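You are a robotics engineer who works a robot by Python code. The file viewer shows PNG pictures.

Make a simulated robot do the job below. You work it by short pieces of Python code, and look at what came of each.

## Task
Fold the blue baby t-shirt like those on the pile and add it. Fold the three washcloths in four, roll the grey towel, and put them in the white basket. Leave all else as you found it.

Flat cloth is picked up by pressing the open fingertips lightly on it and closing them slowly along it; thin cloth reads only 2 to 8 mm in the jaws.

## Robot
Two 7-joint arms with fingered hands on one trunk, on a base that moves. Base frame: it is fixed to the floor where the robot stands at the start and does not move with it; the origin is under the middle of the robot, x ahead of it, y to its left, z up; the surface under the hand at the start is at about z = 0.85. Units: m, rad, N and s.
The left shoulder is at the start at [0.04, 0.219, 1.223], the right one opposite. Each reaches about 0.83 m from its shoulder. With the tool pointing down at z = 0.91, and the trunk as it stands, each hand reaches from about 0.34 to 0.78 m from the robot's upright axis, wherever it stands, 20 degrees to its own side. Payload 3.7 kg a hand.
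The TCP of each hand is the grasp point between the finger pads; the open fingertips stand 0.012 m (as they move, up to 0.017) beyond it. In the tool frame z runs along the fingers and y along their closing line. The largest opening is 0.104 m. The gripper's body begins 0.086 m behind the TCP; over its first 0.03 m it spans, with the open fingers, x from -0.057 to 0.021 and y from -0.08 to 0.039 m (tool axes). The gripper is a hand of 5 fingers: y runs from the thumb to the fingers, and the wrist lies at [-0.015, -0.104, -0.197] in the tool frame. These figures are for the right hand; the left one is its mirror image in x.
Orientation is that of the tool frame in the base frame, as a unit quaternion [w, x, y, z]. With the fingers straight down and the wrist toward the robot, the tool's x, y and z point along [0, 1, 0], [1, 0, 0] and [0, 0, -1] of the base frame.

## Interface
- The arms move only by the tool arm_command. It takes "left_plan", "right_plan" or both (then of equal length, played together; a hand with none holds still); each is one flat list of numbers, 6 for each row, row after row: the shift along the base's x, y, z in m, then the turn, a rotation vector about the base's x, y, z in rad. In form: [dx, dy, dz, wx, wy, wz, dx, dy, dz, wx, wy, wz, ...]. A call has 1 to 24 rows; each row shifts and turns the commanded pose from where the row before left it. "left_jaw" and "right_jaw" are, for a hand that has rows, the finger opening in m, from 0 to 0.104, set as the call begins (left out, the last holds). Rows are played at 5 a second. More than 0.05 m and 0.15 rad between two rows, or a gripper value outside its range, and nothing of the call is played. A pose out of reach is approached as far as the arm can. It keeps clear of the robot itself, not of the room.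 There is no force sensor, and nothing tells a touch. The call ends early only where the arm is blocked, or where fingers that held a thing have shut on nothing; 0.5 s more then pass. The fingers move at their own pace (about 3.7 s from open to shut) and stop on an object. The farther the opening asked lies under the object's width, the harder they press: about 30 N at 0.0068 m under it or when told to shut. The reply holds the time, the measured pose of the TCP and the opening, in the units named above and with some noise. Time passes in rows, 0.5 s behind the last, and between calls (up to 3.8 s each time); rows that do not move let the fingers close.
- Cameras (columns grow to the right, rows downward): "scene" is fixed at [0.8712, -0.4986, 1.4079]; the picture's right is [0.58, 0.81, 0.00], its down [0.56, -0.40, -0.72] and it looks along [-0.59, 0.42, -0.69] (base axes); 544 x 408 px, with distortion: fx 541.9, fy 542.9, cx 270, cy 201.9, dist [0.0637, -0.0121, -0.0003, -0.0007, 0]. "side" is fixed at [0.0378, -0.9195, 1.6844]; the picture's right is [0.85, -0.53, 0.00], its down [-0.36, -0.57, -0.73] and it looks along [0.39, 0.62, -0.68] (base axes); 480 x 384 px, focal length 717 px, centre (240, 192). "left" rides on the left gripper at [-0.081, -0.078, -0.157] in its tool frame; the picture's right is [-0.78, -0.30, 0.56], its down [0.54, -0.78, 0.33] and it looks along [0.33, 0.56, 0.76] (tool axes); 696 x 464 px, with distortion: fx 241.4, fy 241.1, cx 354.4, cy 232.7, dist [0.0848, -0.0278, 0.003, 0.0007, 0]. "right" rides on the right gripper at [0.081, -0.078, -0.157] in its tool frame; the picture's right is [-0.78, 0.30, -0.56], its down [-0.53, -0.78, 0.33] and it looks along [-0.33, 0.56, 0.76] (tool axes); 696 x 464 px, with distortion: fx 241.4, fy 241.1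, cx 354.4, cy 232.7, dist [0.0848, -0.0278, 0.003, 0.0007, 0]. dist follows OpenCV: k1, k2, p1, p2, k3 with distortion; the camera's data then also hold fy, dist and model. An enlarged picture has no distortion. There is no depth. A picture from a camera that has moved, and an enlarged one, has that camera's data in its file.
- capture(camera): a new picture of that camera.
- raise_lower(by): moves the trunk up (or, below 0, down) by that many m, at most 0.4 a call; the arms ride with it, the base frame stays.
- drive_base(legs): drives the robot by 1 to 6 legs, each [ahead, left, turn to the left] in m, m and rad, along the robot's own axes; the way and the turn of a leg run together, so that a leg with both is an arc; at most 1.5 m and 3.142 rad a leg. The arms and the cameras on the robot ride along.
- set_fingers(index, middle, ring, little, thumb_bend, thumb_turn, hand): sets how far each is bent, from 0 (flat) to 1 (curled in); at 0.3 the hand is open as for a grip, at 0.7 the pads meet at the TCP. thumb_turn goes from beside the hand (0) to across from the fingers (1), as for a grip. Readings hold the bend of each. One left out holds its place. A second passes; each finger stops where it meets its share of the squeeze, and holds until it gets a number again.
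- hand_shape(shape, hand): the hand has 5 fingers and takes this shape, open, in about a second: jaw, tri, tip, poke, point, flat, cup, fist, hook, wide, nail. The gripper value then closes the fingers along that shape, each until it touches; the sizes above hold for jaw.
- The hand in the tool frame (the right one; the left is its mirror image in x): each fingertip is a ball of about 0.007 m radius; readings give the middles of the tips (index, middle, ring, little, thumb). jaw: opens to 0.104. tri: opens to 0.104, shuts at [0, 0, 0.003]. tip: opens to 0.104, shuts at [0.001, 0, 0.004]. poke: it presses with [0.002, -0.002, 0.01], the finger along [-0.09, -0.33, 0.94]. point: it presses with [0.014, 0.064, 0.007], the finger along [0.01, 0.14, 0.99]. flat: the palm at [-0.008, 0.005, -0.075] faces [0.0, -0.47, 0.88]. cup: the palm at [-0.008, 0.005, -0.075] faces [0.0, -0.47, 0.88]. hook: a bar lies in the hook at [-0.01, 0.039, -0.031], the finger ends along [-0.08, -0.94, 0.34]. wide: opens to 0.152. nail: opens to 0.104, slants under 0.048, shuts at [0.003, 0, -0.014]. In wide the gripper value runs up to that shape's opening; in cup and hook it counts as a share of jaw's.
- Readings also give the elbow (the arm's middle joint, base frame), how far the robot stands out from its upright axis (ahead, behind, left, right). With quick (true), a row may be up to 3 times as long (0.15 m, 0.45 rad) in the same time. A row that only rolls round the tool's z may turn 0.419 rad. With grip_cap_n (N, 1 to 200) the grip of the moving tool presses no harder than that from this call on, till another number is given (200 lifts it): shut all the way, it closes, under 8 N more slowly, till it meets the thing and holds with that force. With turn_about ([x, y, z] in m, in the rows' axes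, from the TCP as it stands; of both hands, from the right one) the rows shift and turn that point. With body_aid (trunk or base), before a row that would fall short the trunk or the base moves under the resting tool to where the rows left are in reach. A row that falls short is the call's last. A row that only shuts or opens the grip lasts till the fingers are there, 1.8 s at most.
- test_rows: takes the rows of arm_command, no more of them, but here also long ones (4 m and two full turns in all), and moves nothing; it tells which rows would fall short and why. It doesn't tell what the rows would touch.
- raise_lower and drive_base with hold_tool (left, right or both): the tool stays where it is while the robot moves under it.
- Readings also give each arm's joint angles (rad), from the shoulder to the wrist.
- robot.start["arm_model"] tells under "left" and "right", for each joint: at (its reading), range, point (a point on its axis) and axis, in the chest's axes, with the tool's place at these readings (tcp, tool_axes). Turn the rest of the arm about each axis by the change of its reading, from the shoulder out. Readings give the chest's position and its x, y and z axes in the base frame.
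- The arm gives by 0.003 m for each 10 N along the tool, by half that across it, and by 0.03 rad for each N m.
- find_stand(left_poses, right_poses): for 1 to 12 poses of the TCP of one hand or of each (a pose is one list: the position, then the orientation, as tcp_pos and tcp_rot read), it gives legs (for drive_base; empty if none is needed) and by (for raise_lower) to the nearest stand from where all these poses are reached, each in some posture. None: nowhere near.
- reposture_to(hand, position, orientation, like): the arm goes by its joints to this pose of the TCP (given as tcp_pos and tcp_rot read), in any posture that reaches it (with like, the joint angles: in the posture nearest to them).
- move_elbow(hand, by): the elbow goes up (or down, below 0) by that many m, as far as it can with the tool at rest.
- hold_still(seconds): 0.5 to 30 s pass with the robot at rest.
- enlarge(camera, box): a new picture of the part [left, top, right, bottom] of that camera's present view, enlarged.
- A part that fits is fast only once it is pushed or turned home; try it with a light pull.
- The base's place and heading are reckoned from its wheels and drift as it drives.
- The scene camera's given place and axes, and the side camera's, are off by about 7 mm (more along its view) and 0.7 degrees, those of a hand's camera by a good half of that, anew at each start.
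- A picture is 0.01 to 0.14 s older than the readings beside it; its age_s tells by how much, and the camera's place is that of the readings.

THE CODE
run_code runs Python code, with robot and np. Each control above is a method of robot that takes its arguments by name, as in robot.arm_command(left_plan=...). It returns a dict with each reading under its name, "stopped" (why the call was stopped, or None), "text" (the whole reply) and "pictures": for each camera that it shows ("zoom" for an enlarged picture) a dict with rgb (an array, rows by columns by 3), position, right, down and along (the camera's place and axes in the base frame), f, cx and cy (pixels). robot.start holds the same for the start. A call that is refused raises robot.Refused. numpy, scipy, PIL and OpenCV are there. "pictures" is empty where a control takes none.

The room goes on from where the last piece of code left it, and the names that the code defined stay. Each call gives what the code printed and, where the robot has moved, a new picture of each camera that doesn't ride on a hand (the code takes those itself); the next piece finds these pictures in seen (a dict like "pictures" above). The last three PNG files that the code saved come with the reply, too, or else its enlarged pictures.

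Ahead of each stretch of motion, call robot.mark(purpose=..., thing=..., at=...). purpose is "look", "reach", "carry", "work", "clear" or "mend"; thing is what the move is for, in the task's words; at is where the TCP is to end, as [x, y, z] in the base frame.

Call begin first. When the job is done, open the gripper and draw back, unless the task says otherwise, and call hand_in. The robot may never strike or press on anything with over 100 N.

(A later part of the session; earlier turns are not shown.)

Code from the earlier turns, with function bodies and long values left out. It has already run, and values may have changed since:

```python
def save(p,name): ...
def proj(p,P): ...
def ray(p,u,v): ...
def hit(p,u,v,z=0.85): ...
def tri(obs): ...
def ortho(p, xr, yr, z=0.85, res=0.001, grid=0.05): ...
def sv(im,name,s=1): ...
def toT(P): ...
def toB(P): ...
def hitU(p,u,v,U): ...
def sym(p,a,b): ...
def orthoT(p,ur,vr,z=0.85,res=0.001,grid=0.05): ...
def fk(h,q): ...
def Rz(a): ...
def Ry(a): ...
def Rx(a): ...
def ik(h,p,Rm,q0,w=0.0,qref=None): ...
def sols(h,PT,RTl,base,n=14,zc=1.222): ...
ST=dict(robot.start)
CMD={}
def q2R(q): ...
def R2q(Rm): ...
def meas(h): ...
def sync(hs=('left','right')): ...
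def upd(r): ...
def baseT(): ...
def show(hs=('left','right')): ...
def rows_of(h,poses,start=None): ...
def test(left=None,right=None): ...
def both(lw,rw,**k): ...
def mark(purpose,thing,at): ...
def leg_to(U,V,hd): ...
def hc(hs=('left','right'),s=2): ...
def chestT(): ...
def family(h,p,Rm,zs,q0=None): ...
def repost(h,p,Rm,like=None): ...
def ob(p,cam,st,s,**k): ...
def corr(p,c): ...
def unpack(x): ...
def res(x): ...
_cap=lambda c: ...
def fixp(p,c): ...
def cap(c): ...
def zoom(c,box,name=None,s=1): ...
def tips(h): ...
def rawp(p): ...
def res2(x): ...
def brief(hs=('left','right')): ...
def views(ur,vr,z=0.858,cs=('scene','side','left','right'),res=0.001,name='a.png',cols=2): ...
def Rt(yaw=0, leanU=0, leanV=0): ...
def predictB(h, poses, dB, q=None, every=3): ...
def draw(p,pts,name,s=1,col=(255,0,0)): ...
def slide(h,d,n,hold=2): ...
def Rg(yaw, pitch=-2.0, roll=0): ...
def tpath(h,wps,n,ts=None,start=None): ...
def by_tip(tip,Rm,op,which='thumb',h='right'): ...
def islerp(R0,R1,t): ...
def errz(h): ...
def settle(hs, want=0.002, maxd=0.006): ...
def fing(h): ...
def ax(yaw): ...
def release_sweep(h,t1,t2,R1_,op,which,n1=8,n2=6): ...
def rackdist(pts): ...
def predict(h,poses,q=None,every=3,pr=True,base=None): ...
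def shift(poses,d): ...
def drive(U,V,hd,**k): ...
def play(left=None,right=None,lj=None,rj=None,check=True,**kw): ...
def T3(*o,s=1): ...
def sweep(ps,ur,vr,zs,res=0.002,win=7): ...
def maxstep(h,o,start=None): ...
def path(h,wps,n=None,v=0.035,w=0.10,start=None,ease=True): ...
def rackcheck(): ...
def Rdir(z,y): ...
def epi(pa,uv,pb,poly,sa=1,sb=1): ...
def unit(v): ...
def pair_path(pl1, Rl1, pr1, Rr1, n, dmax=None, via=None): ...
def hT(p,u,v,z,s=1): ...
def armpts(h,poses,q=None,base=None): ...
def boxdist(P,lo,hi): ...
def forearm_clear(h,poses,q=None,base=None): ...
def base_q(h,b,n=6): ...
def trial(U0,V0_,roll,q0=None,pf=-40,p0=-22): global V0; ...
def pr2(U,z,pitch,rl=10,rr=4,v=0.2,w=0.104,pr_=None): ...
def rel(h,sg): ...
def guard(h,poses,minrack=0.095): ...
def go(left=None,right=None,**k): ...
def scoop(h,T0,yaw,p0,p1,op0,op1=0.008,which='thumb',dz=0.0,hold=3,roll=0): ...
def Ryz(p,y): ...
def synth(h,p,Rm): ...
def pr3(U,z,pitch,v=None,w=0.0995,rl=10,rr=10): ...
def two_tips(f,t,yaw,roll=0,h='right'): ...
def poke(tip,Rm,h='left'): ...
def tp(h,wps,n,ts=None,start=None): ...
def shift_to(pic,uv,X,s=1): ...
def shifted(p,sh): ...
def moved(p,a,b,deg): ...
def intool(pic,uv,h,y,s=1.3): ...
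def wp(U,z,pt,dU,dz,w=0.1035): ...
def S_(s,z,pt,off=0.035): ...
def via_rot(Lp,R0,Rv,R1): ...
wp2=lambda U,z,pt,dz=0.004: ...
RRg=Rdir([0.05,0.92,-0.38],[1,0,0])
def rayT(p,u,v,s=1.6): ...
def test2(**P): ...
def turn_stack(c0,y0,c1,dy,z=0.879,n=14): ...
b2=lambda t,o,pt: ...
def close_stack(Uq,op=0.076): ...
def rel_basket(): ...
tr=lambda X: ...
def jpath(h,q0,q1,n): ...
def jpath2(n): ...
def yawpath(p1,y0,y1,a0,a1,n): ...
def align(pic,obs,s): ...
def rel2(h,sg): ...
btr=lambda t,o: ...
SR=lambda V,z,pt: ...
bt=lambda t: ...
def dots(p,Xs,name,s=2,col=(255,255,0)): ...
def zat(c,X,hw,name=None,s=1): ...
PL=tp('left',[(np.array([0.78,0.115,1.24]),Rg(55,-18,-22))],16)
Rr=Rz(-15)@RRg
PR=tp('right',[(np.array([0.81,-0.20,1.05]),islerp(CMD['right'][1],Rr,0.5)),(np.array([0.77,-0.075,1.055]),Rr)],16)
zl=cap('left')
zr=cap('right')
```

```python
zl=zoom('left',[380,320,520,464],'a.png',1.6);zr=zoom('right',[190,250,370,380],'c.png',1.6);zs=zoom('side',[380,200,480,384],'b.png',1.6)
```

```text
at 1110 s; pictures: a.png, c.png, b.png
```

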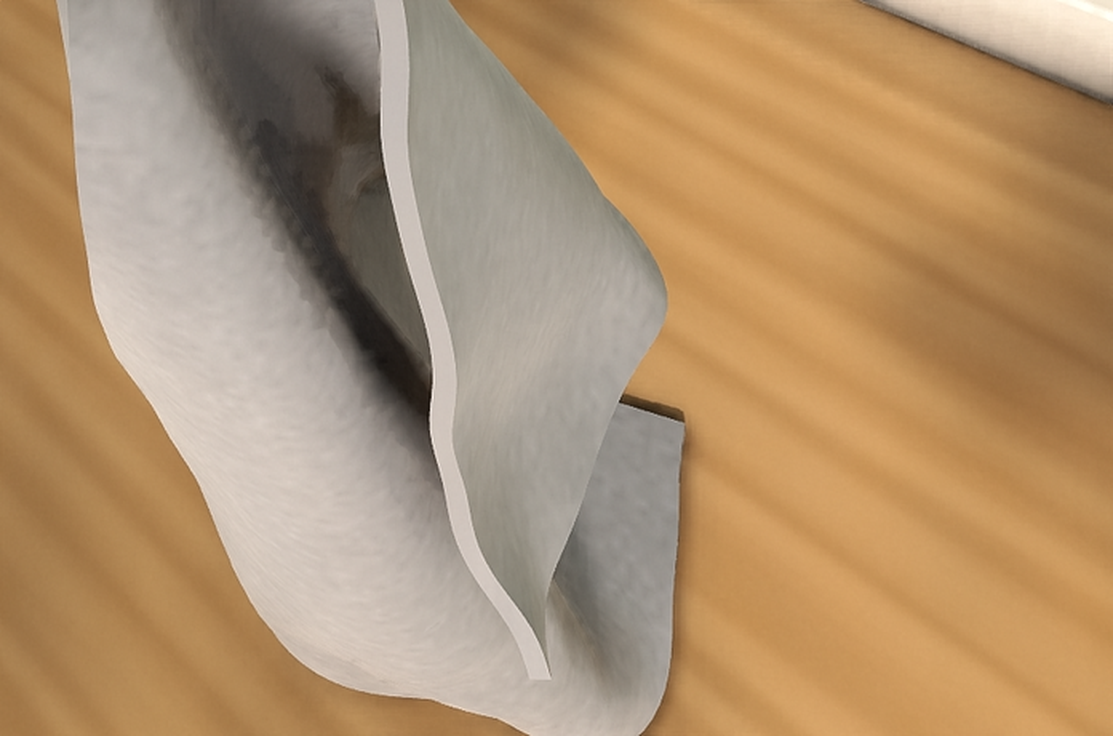

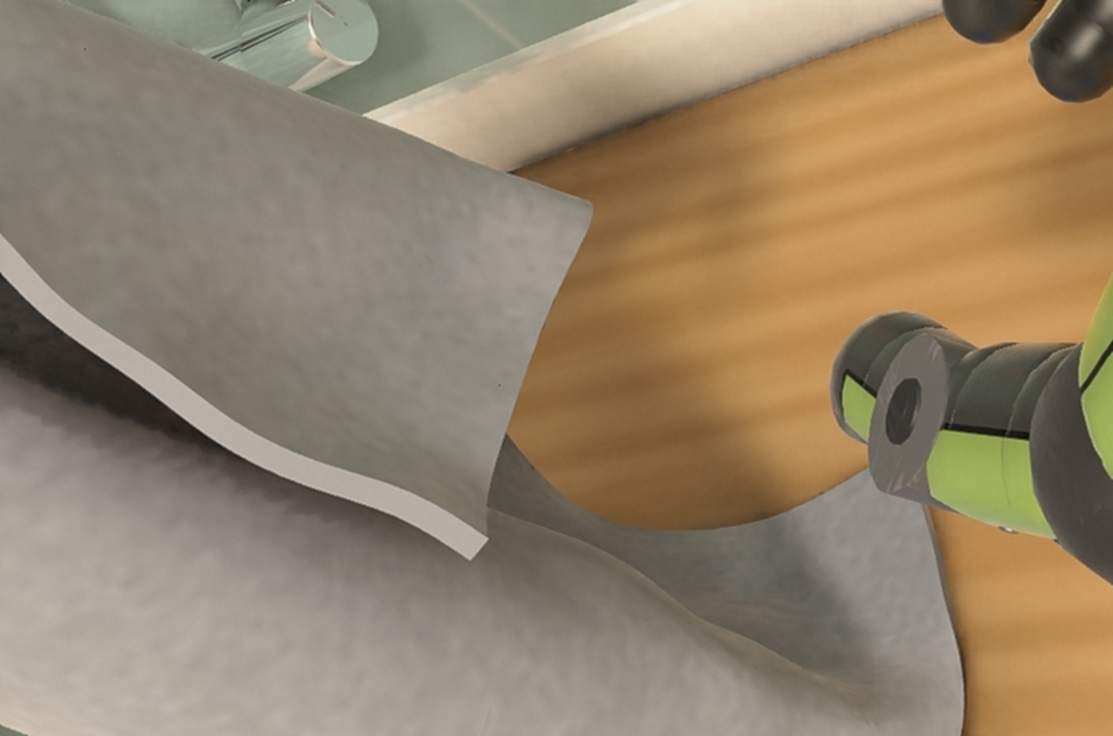

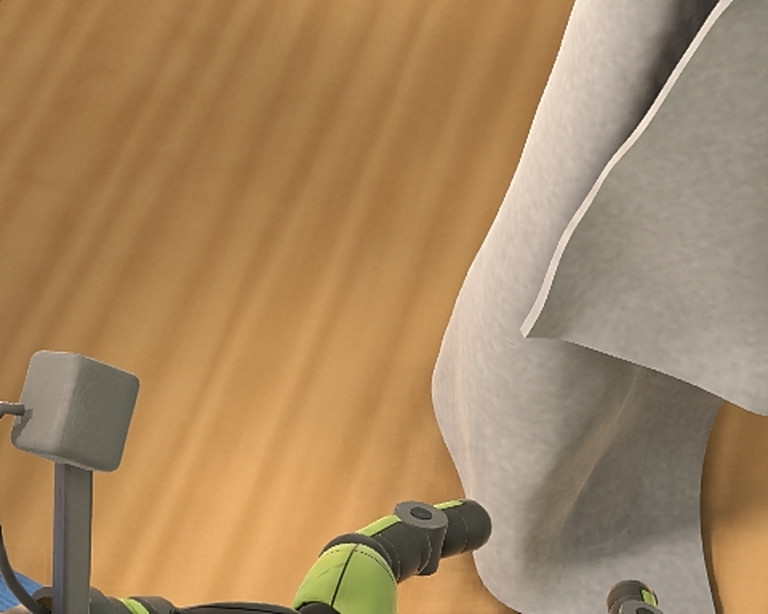

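```python
tt=tips('right');print(tt)
zs2=align(zs,[((468,522),tt[4]),((631,600),tt[0])],1.6)
print('B l-r');B=T3((zl,540,679),(zr,479,549),s=1.6)
print('B s-r');Bs=T3((zs2,526,333),(zr,479,549),s=1.6)
print('B s-l');Bl=T3((zs2,526,333),(zl,540,679),s=1.6)
polyL=[(540,679),(520,625),(470,555),(441,440),(443,370),(410,240),(392,100),(392,0)]
E=[epi(zr,uv,zl,polyL,1.6,1.6) for uv in [(400,500),(300,468),(200,412),(60,312)]]
polyL2=[(551,679),(548,600),(572,525),(610,420),(662,325)]
E2=[epi(zr,uv,zl,polyL2,1.6,1.6) for uv in [(495,470),(520,390),(555,300),(592,215)]]
polyS=[(531,336),(570,342),(640,366),(720,398),(765,414)]
E3=[epi(zr,uv,zs2,polyS,1.6,1.6) for uv in [(495,470),(520,390),(555,300)]]
```

```text
[[ 0.798 -0.078  1.06 ]
 [ 0.796 -0.085  1.043]
 [ 0.795 -0.094  1.03 ]
 [ 0.791 -0.111  1.021]
 [ 0.746 -0.066  1.053]]
shift [0.004 0.007 0.005]
B l-r
[0.744 0.043 1.024] [0.0058, 0.0058]
B s-r
[0.748 0.039 1.027] [0.0007, 0.0007]
B s-l
[0.743 0.047 1.018] [0.004, 0.004]
[0.772 0.089 1.008] 0.0
[0.765 0.08  1.038] 0.0
[0.764 0.076 1.063] 0.0
[0.766 0.073 1.094] 0.0
[0.769 0.053 1.016] 0.0001
[0.786 0.055 1.014] 0.0001
[0.807 0.055 1.012] 0.0
[0.822 0.052 1.013] 0.0047
[0.764 0.044 1.024] 0.0
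[0.777 0.041 1.026] 0.0
[0.795 0.038 1.027] 0.0
at 1110 s; pictures: none, as the robot has not moved
```

```python
for yw in [-45,-60,-75]:
    Rr=Rz(yw)@RRg;Tg=np.array([0.768,0.047,1.046])
    print(yw)
    family('right',Tg,Rr,[1.0,1.05,1.1,1.15])
    PR=tp('right',[(Tg-0.06*Rr[:,2],Rr),(Tg,Rr)],14)
    print(test2(right=PR)[:200]);predict('right',PR,every=0)
```

```text
-45
1.0 q [ 0.74 -0.05 -1.04  1.62 -0.47 -1.36  2.35] elb [ 0.455 -0.256  1.   ] e 0.0000
1.05 q [ 0.97  0.05 -1.29  1.62 -0.27 -1.45  2.6 ] elb [ 0.499 -0.284  1.05 ] e 0.0000
1.1 q [ 1.16  0.08 -1.51  1.62 -0.11 -1.49  2.81] elb [ 0.527 -0.293  1.1  ] e 0.0000
1.15 q [ 1.31  0.08 -1.67  1.62  0.02 -1.5   2.97] elb [ 0.541 -0.292  1.142] e 0.0000
every row is in reach
right rack 0.546 worst err 0.0000 lowest elbow over board 0.98 end elb [ 0.45  -0.252  0.996] q [ 0.72 -0.06 -1.01  1.62 -0.49 -1.35  2.33]
-60
1.0 q [ 0.69 -0.25 -0.98  1.45 -0.73 -1.52  2.42] elb [ 0.436 -0.193  1.   ] e 0.0000
1.05 q [ 0.95 -0.13 -1.28  1.45 -0.4  -1.69  2.67] elb [ 0.492 -0.227  1.05 ] e 0.0000
1.1 q [ 1.15 -0.1  -1.5   1.45 -0.13 -1.75  2.89] elb [ 0.522 -0.237  1.1  ] e 0.0000
1.15 q [ 1.23 -0.09 -1.59  1.45 -0.03 -1.75  2.97] elb [ 0.53  -0.238  1.121] e 0.0001
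every row is in reach
right rack 0.496 worst err 0.0000 lowest elbow over board 0.98 end elb [ 0.446 -0.201  1.007] q [ 0.74 -0.23 -1.03  1.45 -0.68 -1.56  2.46]
-75
1.0 q [ 0.85 -0.37 -1.1   1.17 -0.7  -1.78  2.66] elb [ 0.457 -0.157  1.042] e 0.0002
1.05 q [ 0.9  -0.35 -1.16  1.17 -0.62 -1.81  2.7 ] elb [ 0.466 -0.162  1.05 ] e 0.0000
1.1 q [ 1.13 -0.29 -1.45  1.17 -0.19 -1.91  2.93] elb [ 0.504 -0.178  1.1  ] e 0.0000
1.15 q [ 1.16 -0.29 -1.49  1.17 -0.13 -1.91  2.97] elb [ 0.508 -0.179  1.109] e 0.0001
every row is in reach
right rack 0.461 worst err 0.0000 lowest elbow over board 0.98 end elb [ 0.457 -0.157  1.042] q [ 0.85 -0.37 -1.1   1.17 -0.69 -1.78  2.66]
at 1111 s; pictures: scene, side
```

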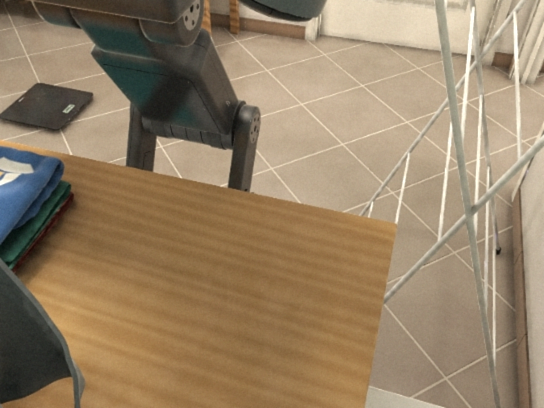

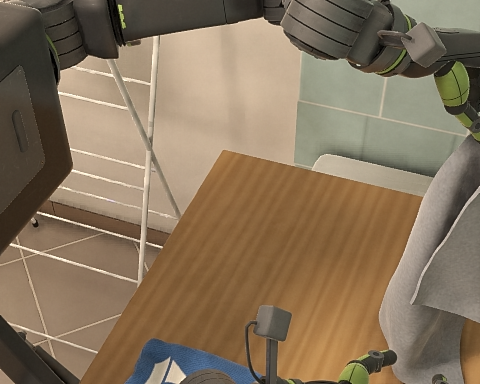

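```python
polyS=[(526,333),(548,290),(567,235),(605,175),(660,100),(725,0)]
E=[epi(zr,uv,zs2,polyS,1.6,1.6) for uv in [(400,500),(300,468),(200,412),(60,312)]]
r=upd(robot.move_elbow(hand='right',by=0.06));print(toT(ST['right_elbow']))
Rr=Rz(-55)@RRg;Tg=np.array([0.768,0.047,1.046])
PR=tp('right',[(np.array([0.735,-0.025,1.065]),Rz(-38)@RRg),(Tg-0.055*Rr[:,2]+[0,0.004,0],Rr)],11)
print(test2(right=PR))
go(right=PR,rj=0.046)
brief(['right'])
zl=zoom('left',[380,320,520,464],'a.png',1.6);zr=zat('right',CMD['right'][0]+0.02*Rr[:,2],75,'c.png',1.6);zs=zoom('side',[380,230,480,384],'b.png',1.6)
```

```text
[0.75  0.04  1.044] 0.0
[0.752 0.051 1.056] 0.0001
[0.755 0.057 1.073] 0.0
[0.763 0.068 1.096] 0.0001
[ 0.461 -0.477  1.103]
every row is in reach
right rack 0.514 pile 0.132 board 0.191 end elb [ 0.5  -0.27  1.05] q [ 0.95  0.   -1.31  1.75 -0.35 -1.78  2.61]
right cmd [0.7248, 0.0241, 1.067] err [ 0.1 -0.2 -0.7] rot [-0.4 -0.2  0. ] open 0.0441 tipz [1.0715, 1.0555, 1.043, 1.0333, 1.0644] [0.53, 0.52, 0.52, 0.53, 0.53, 1.0]
at 1116 s; pictures: scene, side, a.png, c.png, b.png
```

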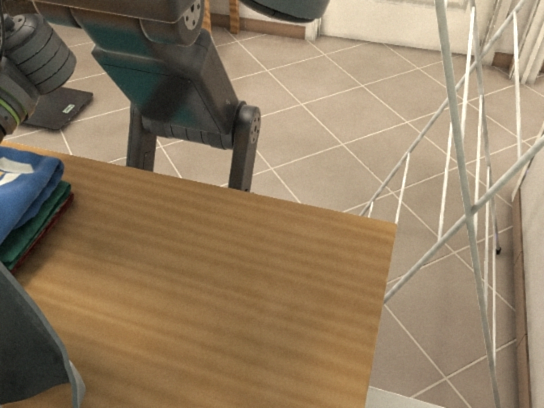

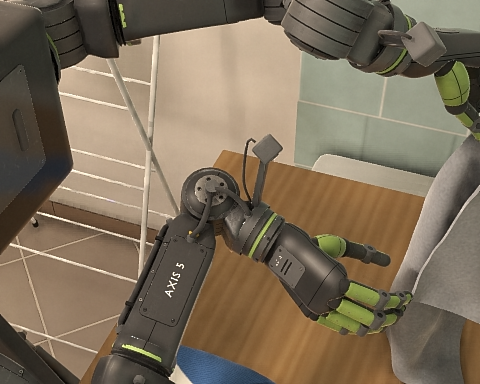

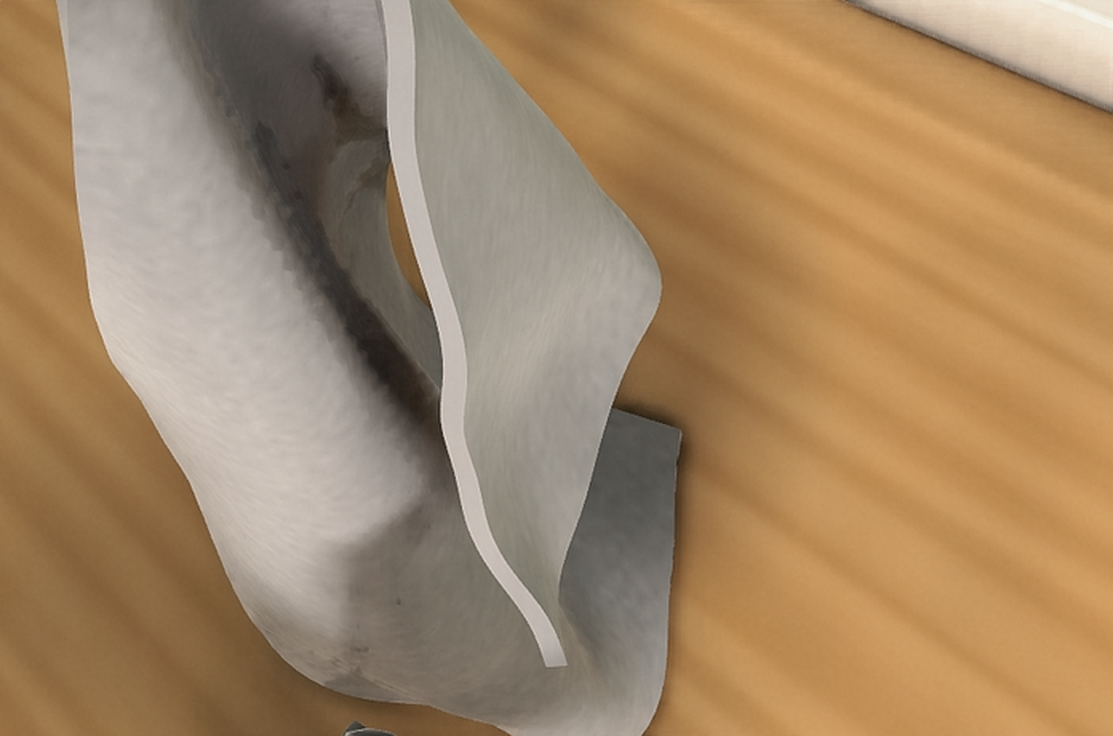

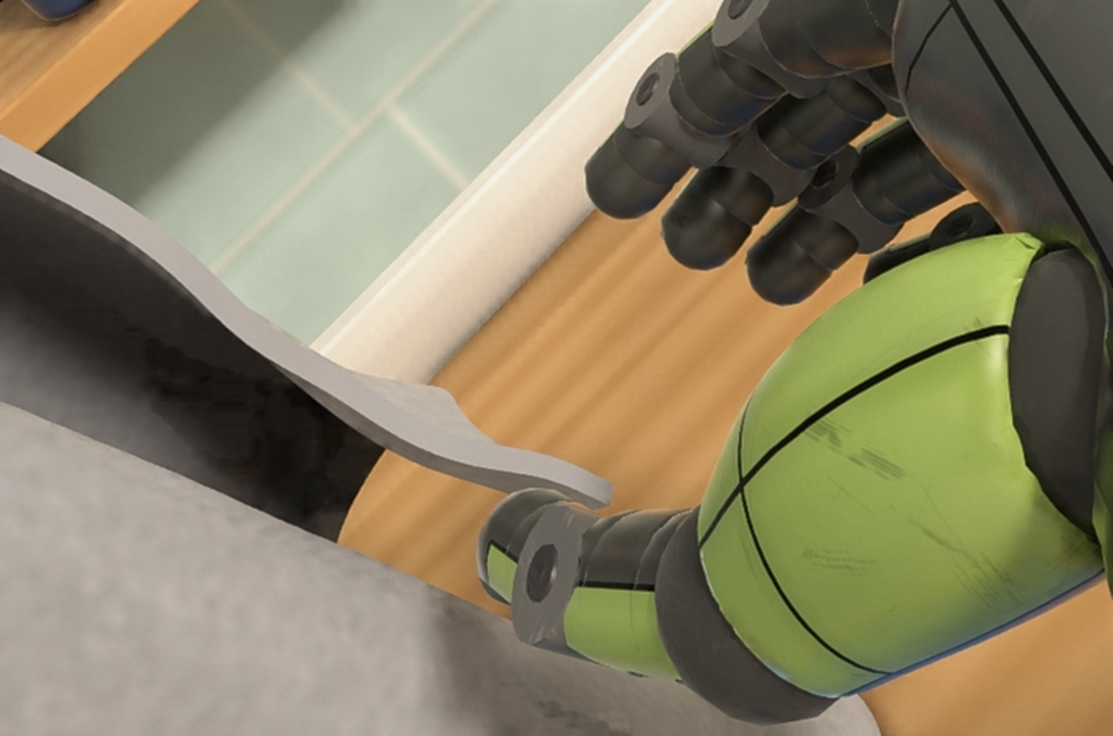

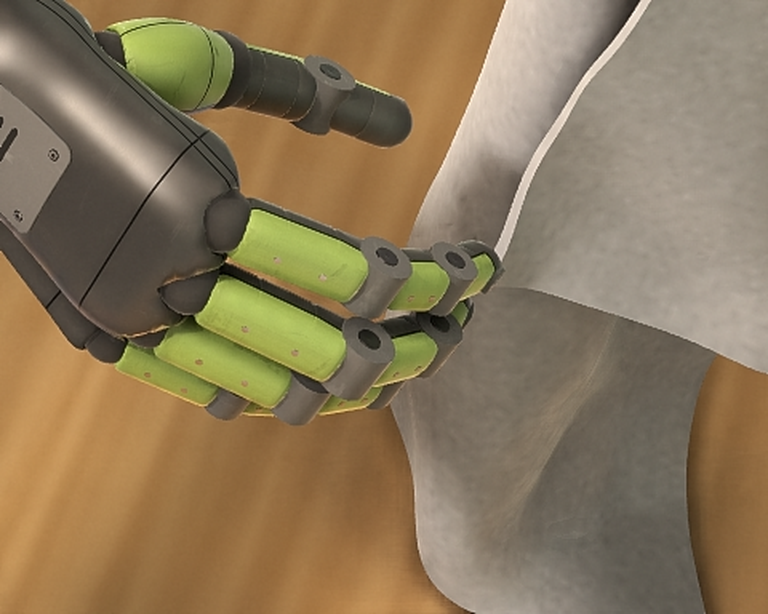

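```python
tt=tips('right');print(tt)
zs2=align(zs,[((386,121),tt[4]),((479,264),tt[0])],1.6)
zr2=align(zr,[((522,540),tt[4]),((625,180),tt[0]),((702,230),tt[1])],1.6)
B=T3((zs2,487,282),(zr2,607,495),s=1.6)
polyS=[(487,282),(503,245),(524,185),(560,118),(640,0)]
E=[epi(zr2,uv,zs2,polyS,1.6,1.6) for uv in [(530,468),(420,440),(300,368),(200,285)]]
print(intool('right',B) if False else (B-meas('right')[0])@meas('right')[1])
```

```text
[[ 0.746  0.003  1.071]
 [ 0.74  -0.002  1.056]
 [ 0.733 -0.008  1.043]
 [ 0.72  -0.018  1.033]
 [ 0.711  0.051  1.064]]
shift [0.003 0.004 0.003]
shift [-0.002 -0.    -0.002]
[0.749 0.044 1.016] [0.0003, 0.0003]
[0.751 0.05  1.034] 0.0001
[0.754 0.059 1.056] 0.0001
[0.76  0.063 1.081] 0.0003
[0.766 0.064 1.103] 0.0001
[-0.035 -0.005  0.048]
at 1116 s; pictures: none, as the robot has not moved
```

```python
Tg=np.array([0.774,0.050,1.041]);Rr=Rz(-58)@RRg
PR=tp('right',[(np.array([0.748,0.042,1.049]),Rr),(Tg,Rr)],6)
print(test2(right=PR))
go(right=PR)
zr=zat('right',CMD['right'][0],75,'a.png',1.6)
go(right=[CMD['right']]*2,rj=0.0)
brief(['right'])
zr=zat('right',CMD['right'][0],75,'c.png',1.6);zs=zoom('side',[380,230,480,384],'b.png',1.6)
```

```text
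every row is in reach
right rack 0.514 pile 0.124 board 0.190 end elb [ 0.49 -0.23  1.05] q [ 0.96 -0.11 -1.29  1.44 -0.38 -1.64  2.68]
right rack 0.535 pile 0.158 board 0.230 end elb [ 0.51 -0.24  1.08] q [ 1.09 -0.09 -1.44  1.44 -0.21 -1.68  2.82]
right cmd [0.774, 0.05, 1.041] err [-0.3 -1.3 -0.6] rot [-0.1 -0.  -0.2] open 0.0 tipz [1.0441, 1.0278, 1.0153, 1.0061, 1.0375] [0.65, 0.7, 0.72, 0.72, 0.7, 1.0]
at 1122 s; pictures: scene, side, a.png, c.png, b.png
```

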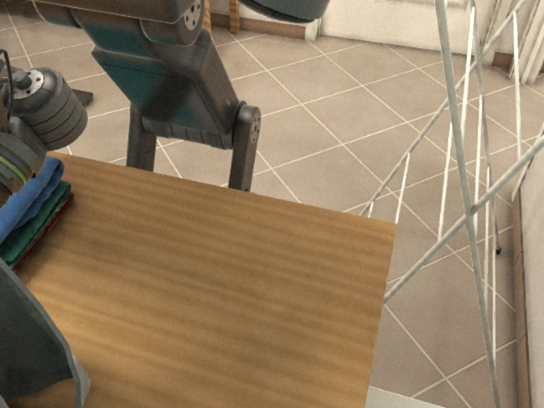

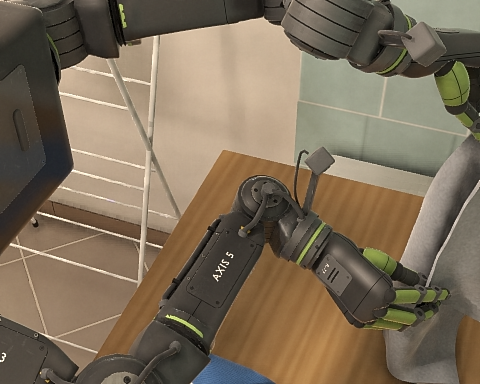

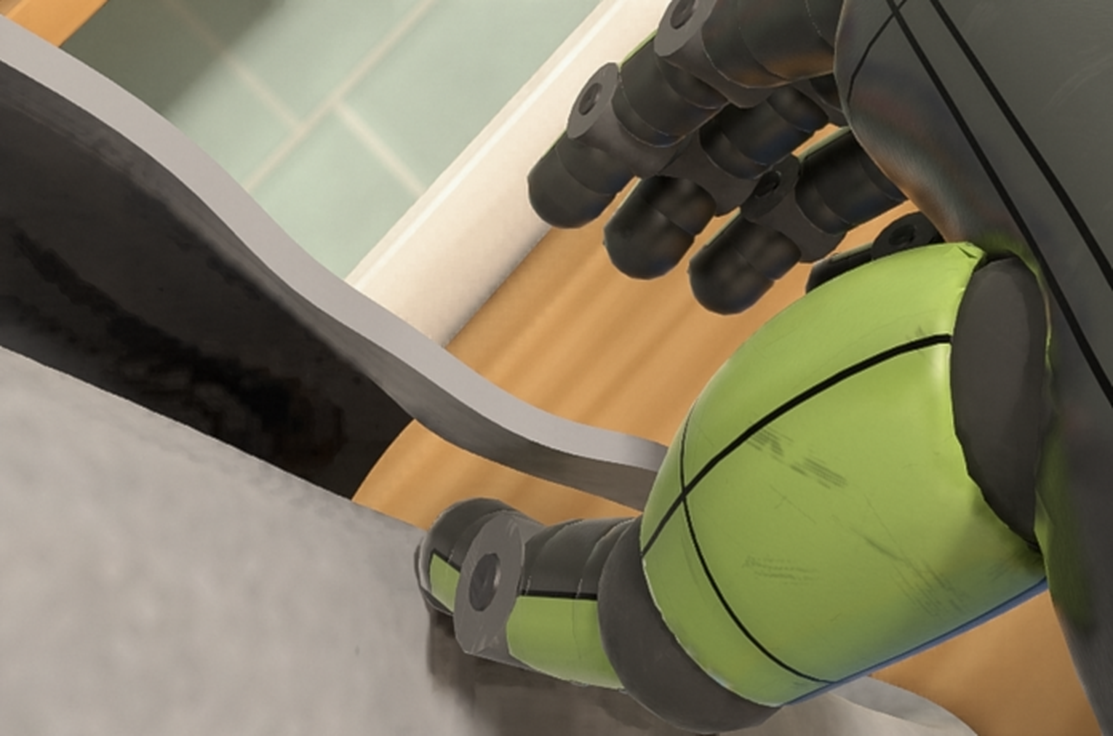

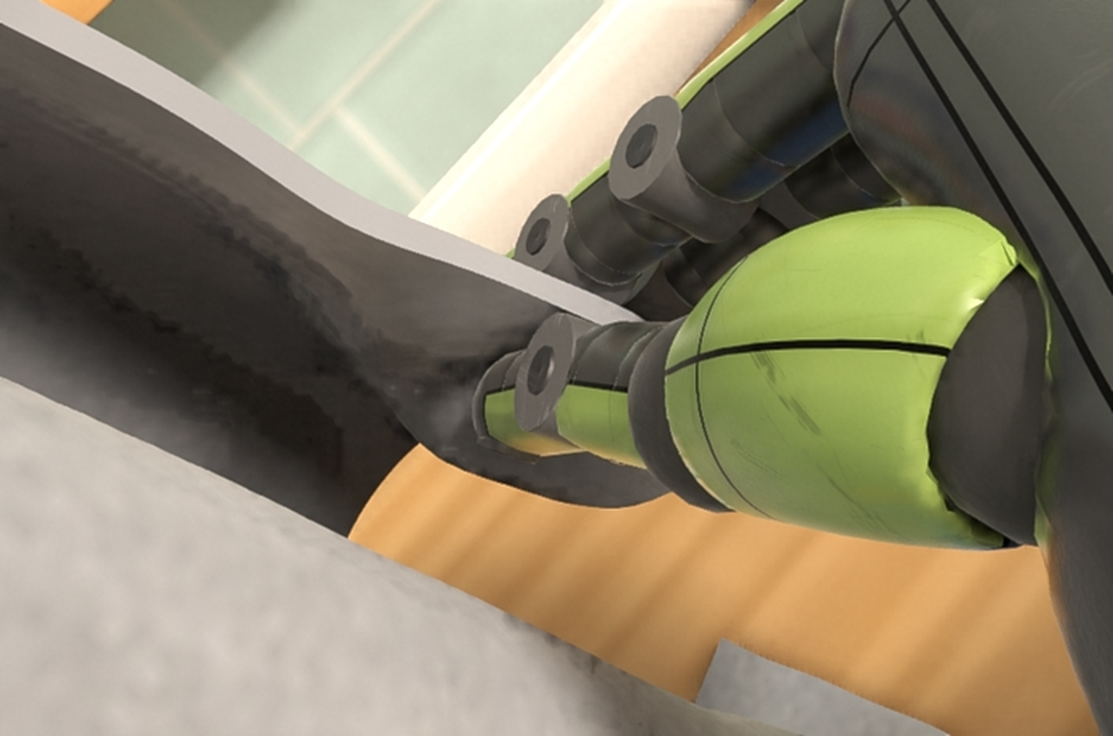

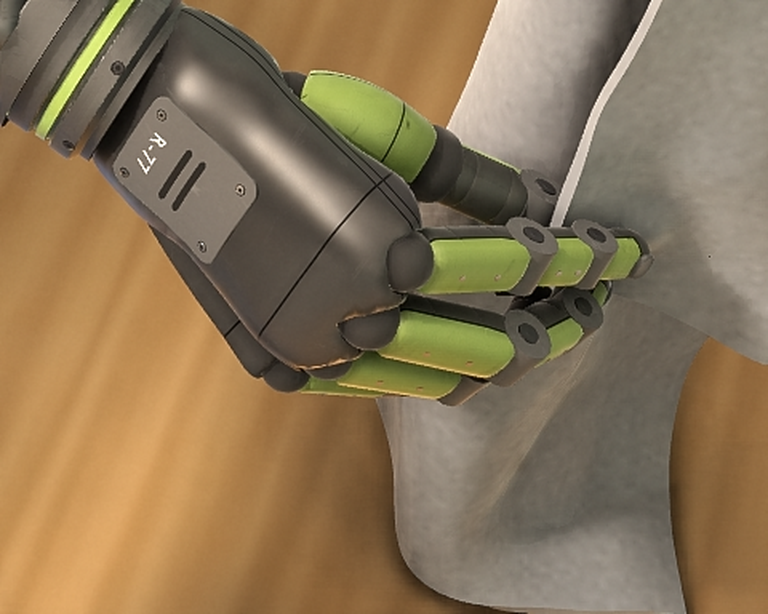

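```python
V0=0.15
def prT(U,z,pitch,w=0.102,rl=16,rr=6,v=None,dz=0.0):
    v=V0 if v is None else v
    return (np.array([U,v+w,z+dz]),Rg(0,pitch,-rl)),(np.array([U,v-w,z]),Rg(0,pitch,rr))
for U,z,pt in [(0.80,1.29,-28),(0.82,1.27,-32)]:
    a,b=prT(U,z,pt)
    P=pair_path(a[0],a[1],b[0],b[1],22,dmax=0.012)
    print(test2(**P)[:300],maxstep('left',P['left']),maxstep('right',P['right']))
    predict('left',P['left'],every=0);predict('right',P['right'],every=6)
```

```text
every row is in reach 0.41073127039997426 0.5831658552013814
left rack 0.186 worst err 0.0000 lowest elbow over board 1.24 end elb [0.399 0.418 1.238] q [ 1.59  1.05 -0.98  1.56  1.3  -1.04  0.51]
0 [0.774 0.049 1.045] elb [ 0.516 -0.242  1.086] q [ 1.1  -0.08 -1.44  1.45 -0.2  -1.68  2.8 ] e 0.0000
6 [0.78  0.04  1.099] elb [ 0.539 -0.267  1.135] q [ 1.27  0.   -1.42  1.57 -0.02 -1.66  2.46] e 0.0000
12 [0.79  0.038 1.19 ] elb [ 0.553 -0.281  1.224] q [ 1.55  0.05 -1.35  1.55  0.32 -1.57  1.9 ] e 0.0000
18 [0.798 0.045 1.27 ] elb [ 0.544 -0.263  1.296] q [ 1.78 -0.01 -1.29  1.33  0.61 -1.48  1.38] e 0.0000
21 [0.8   0.048 1.29 ] elb [ 0.539 -0.252  1.313] q [ 1.83 -0.04 -1.28  1.24  0.67 -1.45  1.24] e 0.0000
right rack 0.536 worst err 0.0000 lowest elbow over board 1.09 end elb [ 0.539 -0.252  1.313] q [ 1.83 -0.04 -1.28  1.24  0.67 -1.45  1.24]
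every row is in reach 0.4154681993948347 0.5799959524317769
left rack 0.185 worst err 0.0000 lowest elbow over board 1.23 end elb [0.396 0.42  1.231] q [ 1.55  1.07 -1.05  1.56  1.25 -0.88  0.52]
0 [0.775 0.049 1.044] elb [ 0.516 -0.242  1.086] q [ 1.1  -0.08 -1.44  1.45 -0.2  -1.68  2.8 ] e 0.0000
6 [0.786 0.04  1.094] elb [ 0.538 -0.265  1.133] q [ 1.26 -0.   -1.43  1.54 -0.04 -1.65  2.47] e 0.0000
12 [0.803 0.038 1.177] elb [ 0.553 -0.28   1.217] q [ 1.53  0.04 -1.4   1.52  0.26 -1.53  1.94] e 0.0000
18 [0.817 0.045 1.251] elb [ 0.547 -0.266  1.285] q [ 1.75 -0.   -1.36  1.33  0.53 -1.4   1.43] e 0.0000
21 [0.82  0.048 1.27 ] elb [ 0.543 -0.257  1.301] q [ 1.79 -0.03 -1.35  1.25  0.59 -1.37  1.3 ] e 0.0000
right rack 0.536 worst err 0.0000 lowest elbow over board 1.09 end elb [ 0.543 -0.257  1.301] q [ 1.79 -0.03 -1.35  1.25  0.59 -1.37  1.3 ]
at 1122 s; pictures: scene, side
```

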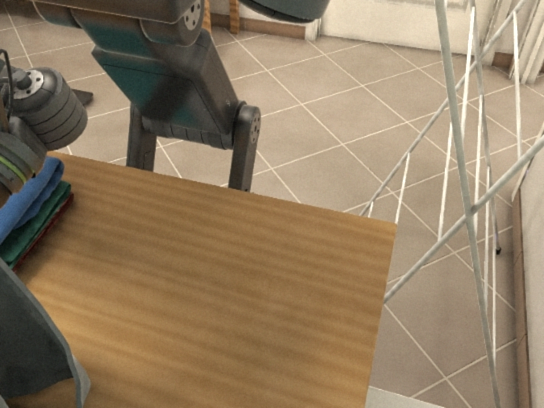

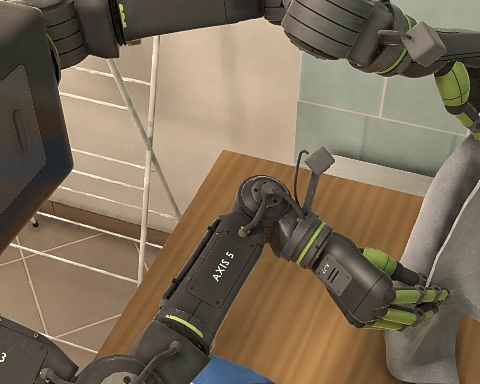

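```python
a,b=prT(0.80,1.29,-26)
P=pair_path(a[0],a[1],b[0],b[1],18,dmax=0.012)
mark('work','grey towel',(a[0]+b[0])/2)
go(**P)
brief()
zl=cap('left');sv(zl['rgb'],'a.png',1.4);zr=cap('right');sv(zr['rgb'],'c.png',1.4)
```

```text
left rack 0.188 pile 0.447 board 0.387 end elb [0.41 0.41 1.24] q [ 1.59  1.03 -0.97  1.53  1.31 -1.09  0.5 ]
right rack 0.536 pile 0.162 board 0.234 end elb [ 0.54 -0.25  1.31] q [ 1.83 -0.06 -1.26  1.2   0.7  -1.46  1.21]
left cmd [0.8, 0.252, 1.29] err [-1.5 -0.8  0.5] rot [0.1 0.1 0.1] open 0.0 tipz [1.2898, 1.2874, 1.2825, 1.2914, 1.2831] [0.69, 0.71, 0.72, 0.72, 0.7, 1.0]
right cmd [0.8, 0.048, 1.29] err [ 0.1 -1.6 -0.6] rot [ 0.2 -0.2 -0.2] open 0.0 tipz [1.2873, 1.2848, 1.2867, 1.2958, 1.2839] [0.65, 0.7, 0.72, 0.72, 0.7, 1.0]
at 1128 s; pictures: scene, side, a.png, c.png
```

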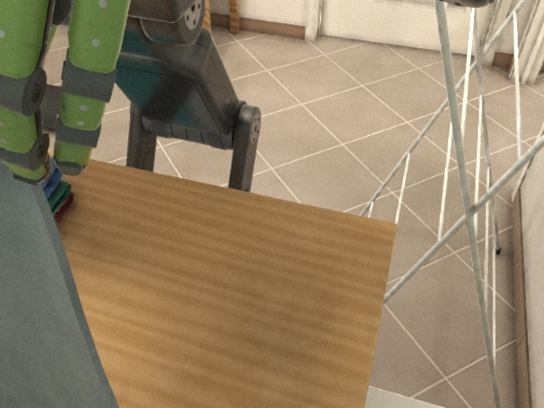

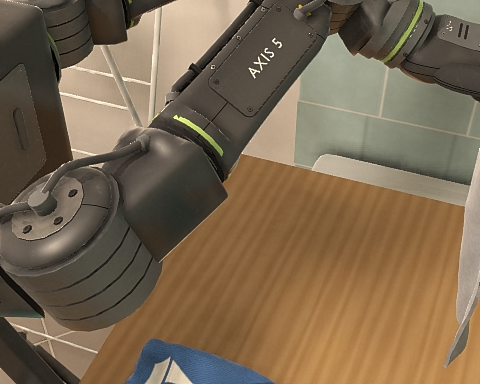

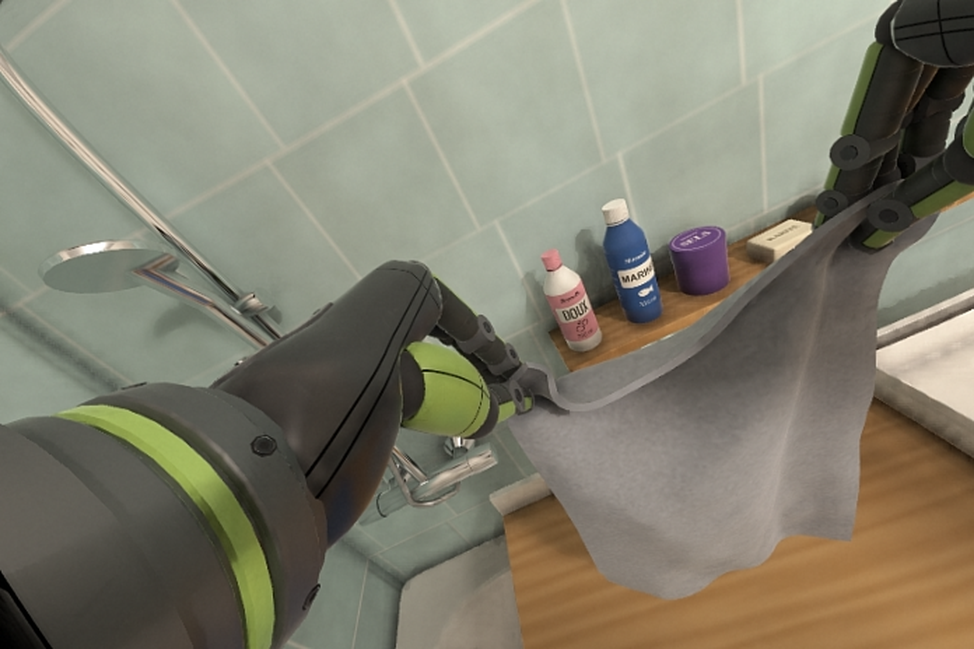

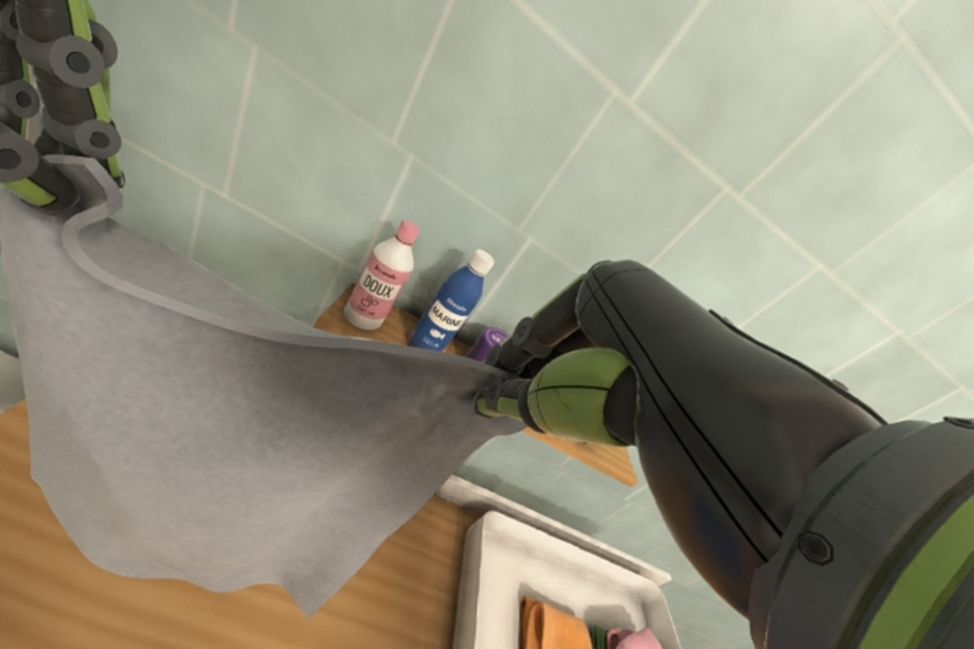

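```python
Cr=T3((zl,851,541),(zr,308,615),s=1.4)
Cl=T3((zl,603,576),(zr,32,475),s=1.4)
zs=zoom('side',[400,230,480,384],'b.png',1.6)
zl=zoom('left',[400,330,640,464],'a.png',1.6);zr=zoom('right',[0,310,260,464],'c.png',1.6)
sc=cap('scene');print(toT(sc['position']))
```

```text
[0.796 0.04  0.941] [0.0027, 0.0027]
[0.792 0.266 1.051] [0.0025, 0.0025]
[0.922 0.384 1.408]
at 1128 s; pictures: b.png, a.png, c.png
```

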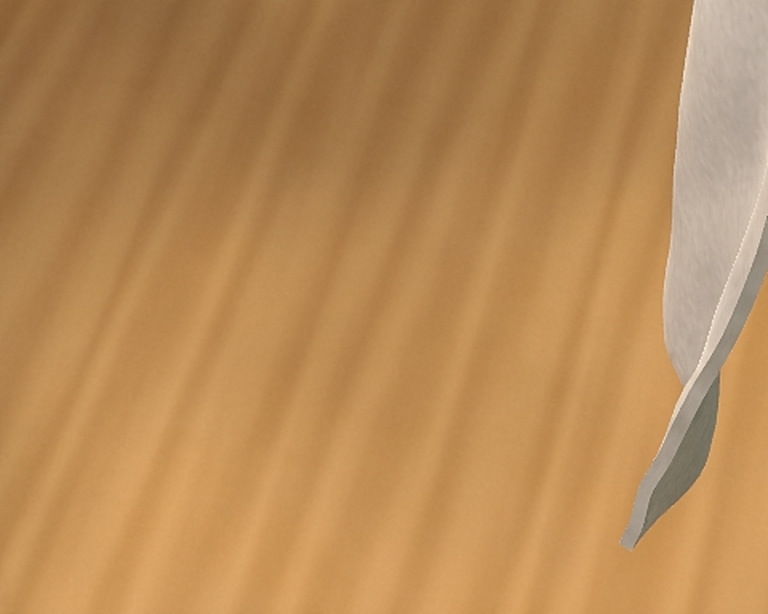

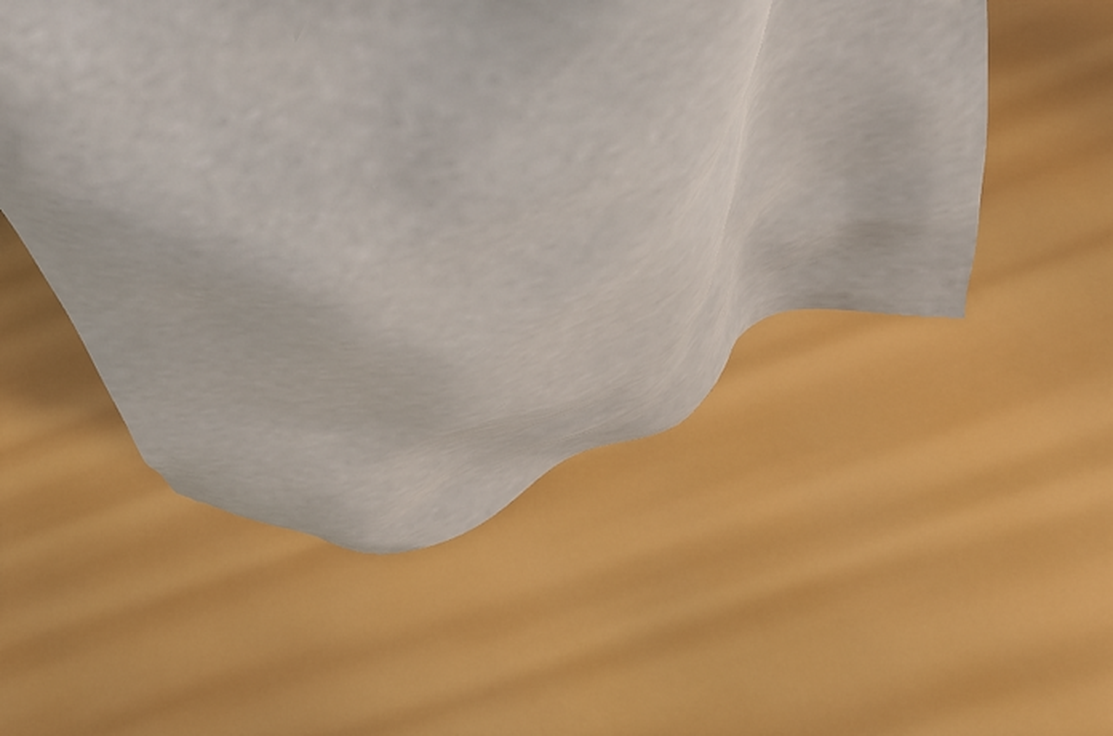

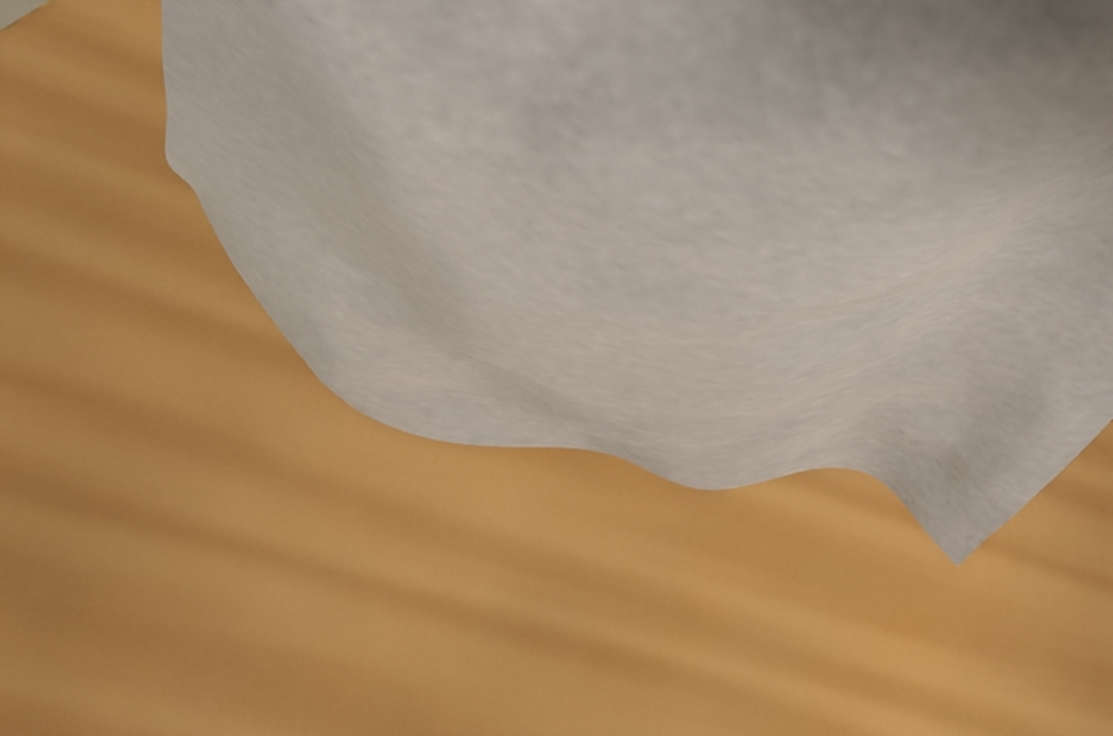

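```python
def pairs(ws,n,**k):
    Lw=[prT(*w,**k)[0] for w in ws];Rw=[prT(*w,**k)[1] for w in ws]
    while True:
        a=tp('left',Lw,n);b=tp('right',Rw,n)
        if len(a)==n and len(b)==n: return dict(left=a,right=b)
        n=max(len(a),len(b))
ws=[(0.855,1.235,-26),(0.845,1.195,-25),(0.76,1.135,-22),(0.66,1.05,-17),(0.555,0.955,-10)]
P=pairs(ws,26,w=0.106)
print(test2(**P)[:300],len(P['left']))
predict('left',P['left'],every=5);predict('right',P['right'],every=5)
for h in P:
    try: guard(h,P[h])
    except Exception as e: print(e)
```

```text
every row is in reach 26
0 [0.811 0.253 1.282] elb [0.408 0.413 1.242] q [ 1.6   1.02 -1.01  1.5   1.31 -1.05  0.49] e 0.0000
5 [0.855 0.256 1.238] elb [0.428 0.399 1.226] q [ 1.53  0.94 -1.04  1.36  1.29 -0.93  0.41] e 0.0000
10 [0.844 0.256 1.194] elb [0.412 0.41  1.21 ] q [ 1.43  1.   -1.06  1.45  1.27 -0.86  0.46] e 0.0000
15 [0.741 0.256 1.12 ] elb [0.319 0.455 1.204] q [ 1.25  1.33 -1.09  1.9   1.19 -0.75  0.71] e 0.0000
20 [0.635 0.256 1.028] elb [0.233 0.468 1.229] q [ 1.06  1.62 -1.25  2.2   0.95 -0.53  0.97] e 0.0000
25 [0.555 0.256 0.955] elb [0.196 0.466 1.247] q [ 0.99  1.75 -1.51  2.33  0.57 -0.4   1.26] e 0.0000
left rack 0.066 worst err 0.0000 lowest elbow over board 1.20 end elb [0.196 0.466 1.247] q [ 0.99  1.75 -1.51  2.33  0.57 -0.4   1.26]
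0 [0.811 0.047 1.282] elb [ 0.534 -0.253  1.329] q [ 1.89 -0.04 -1.38  1.18  0.79 -1.37  1.26] e 0.0000
5 [0.855 0.044 1.238] elb [ 0.541 -0.244  1.302] q [ 1.8  -0.06 -1.43  1.05  0.74 -1.23  1.23] e 0.0000
10 [0.844 0.044 1.194] elb [ 0.547 -0.255  1.281] q [ 1.73 -0.03 -1.47  1.15  0.69 -1.25  1.32] e 0.0000
15 [0.741 0.044 1.12 ] elb [ 0.552 -0.284  1.252] q [ 1.64  0.06 -1.53  1.61  0.63 -1.5   1.6 ] e 0.0000
20 [0.635 0.044 1.028] elb [ 0.552 -0.276  1.201] q [ 1.49  0.04 -1.64  1.9   0.57 -1.71  1.85] e 0.0000
25 [0.555 0.044 0.955] elb [ 0.542 -0.257  1.152] q [ 1.34 -0.03 -1.75  2.01  0.51 -1.81  2.03] e 0.0000
right rack 0.454 worst err 0.0000 lowest elbow over board 1.15 end elb [ 0.542 -0.257  1.152] q [ 1.34 -0.03 -1.75  2.01  0.51 -1.81  2.03]
left rack 0.066 pile 0.417 board 0.267 end elb [0.2  0.47 1.25] q [ 0.99  1.75 -1.51  2.33  0.57 -0.4   1.26]
too close
right rack 0.454 pile 0.204 board 0.276 end elb [ 0.54 -0.26  1.15] q [ 1.34 -0.03 -1.75  2.01  0.51 -1.81  2.03]
at 1128 s; pictures: scene, side
```

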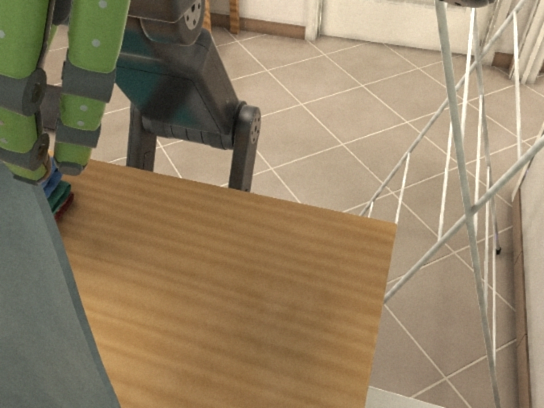

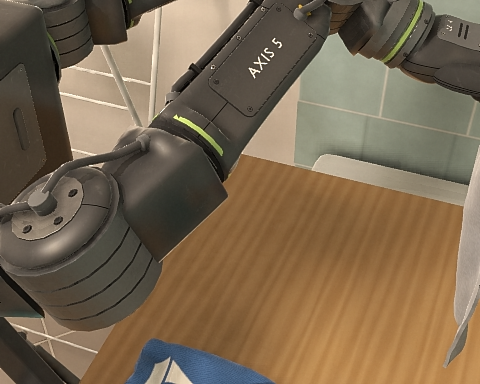

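```python
V0=0.14
ws=[(0.875,1.235,-29),(0.87,1.195,-27),(0.79,1.135,-22),(0.695,1.05,-14),(0.595,0.955,-4)]
P=pairs(ws,26,w=0.106,rl=10)
print(test2(**P)[:300],len(P['left']))
predict('left',P['left'],every=0)
for q in family('left',*CMD['left'],[1.27,1.30,1.33]):
    predict('left',P['left'],q=q,every=0)
```

```text
every row is in reach 26
left rack 0.115 worst err 0.0000 lowest elbow over board 1.20 end elb [0.252 0.467 1.215] q [ 1.    1.55 -1.33  2.25  0.83 -0.73  1.06]
1.27 q [ 1.81  1.08 -1.29  1.53  1.41 -0.96  0.53] elb [0.388 0.423 1.27 ] e 0.0000
1.3 q [ 2.05  1.09 -1.63  1.53  1.52 -0.84  0.55] elb [0.374 0.424 1.3  ] e 0.0000
1.33 q [ 2.28  1.07 -1.96  1.53  1.63 -0.72  0.55] elb [0.361 0.421 1.33 ] e 0.0000
left rack 0.115 worst err 0.0000 lowest elbow over board 1.22 end elb [0.253 0.467 1.217] q [ 1.29  1.55 -1.63  2.25  0.82 -0.72  1.07]
left rack 0.116 worst err 0.0000 lowest elbow over board 1.23 end elb [0.254 0.467 1.219] q [ 1.62  1.55 -1.96  2.25  0.82 -0.72  1.07]
left rack 0.117 worst err 0.0000 lowest elbow over board 1.25 end elb [0.255 0.467 1.222] q [ 1.93  1.54 -2.28  2.25  0.82 -0.71  1.09]
at 1128 s; pictures: scene, side
```

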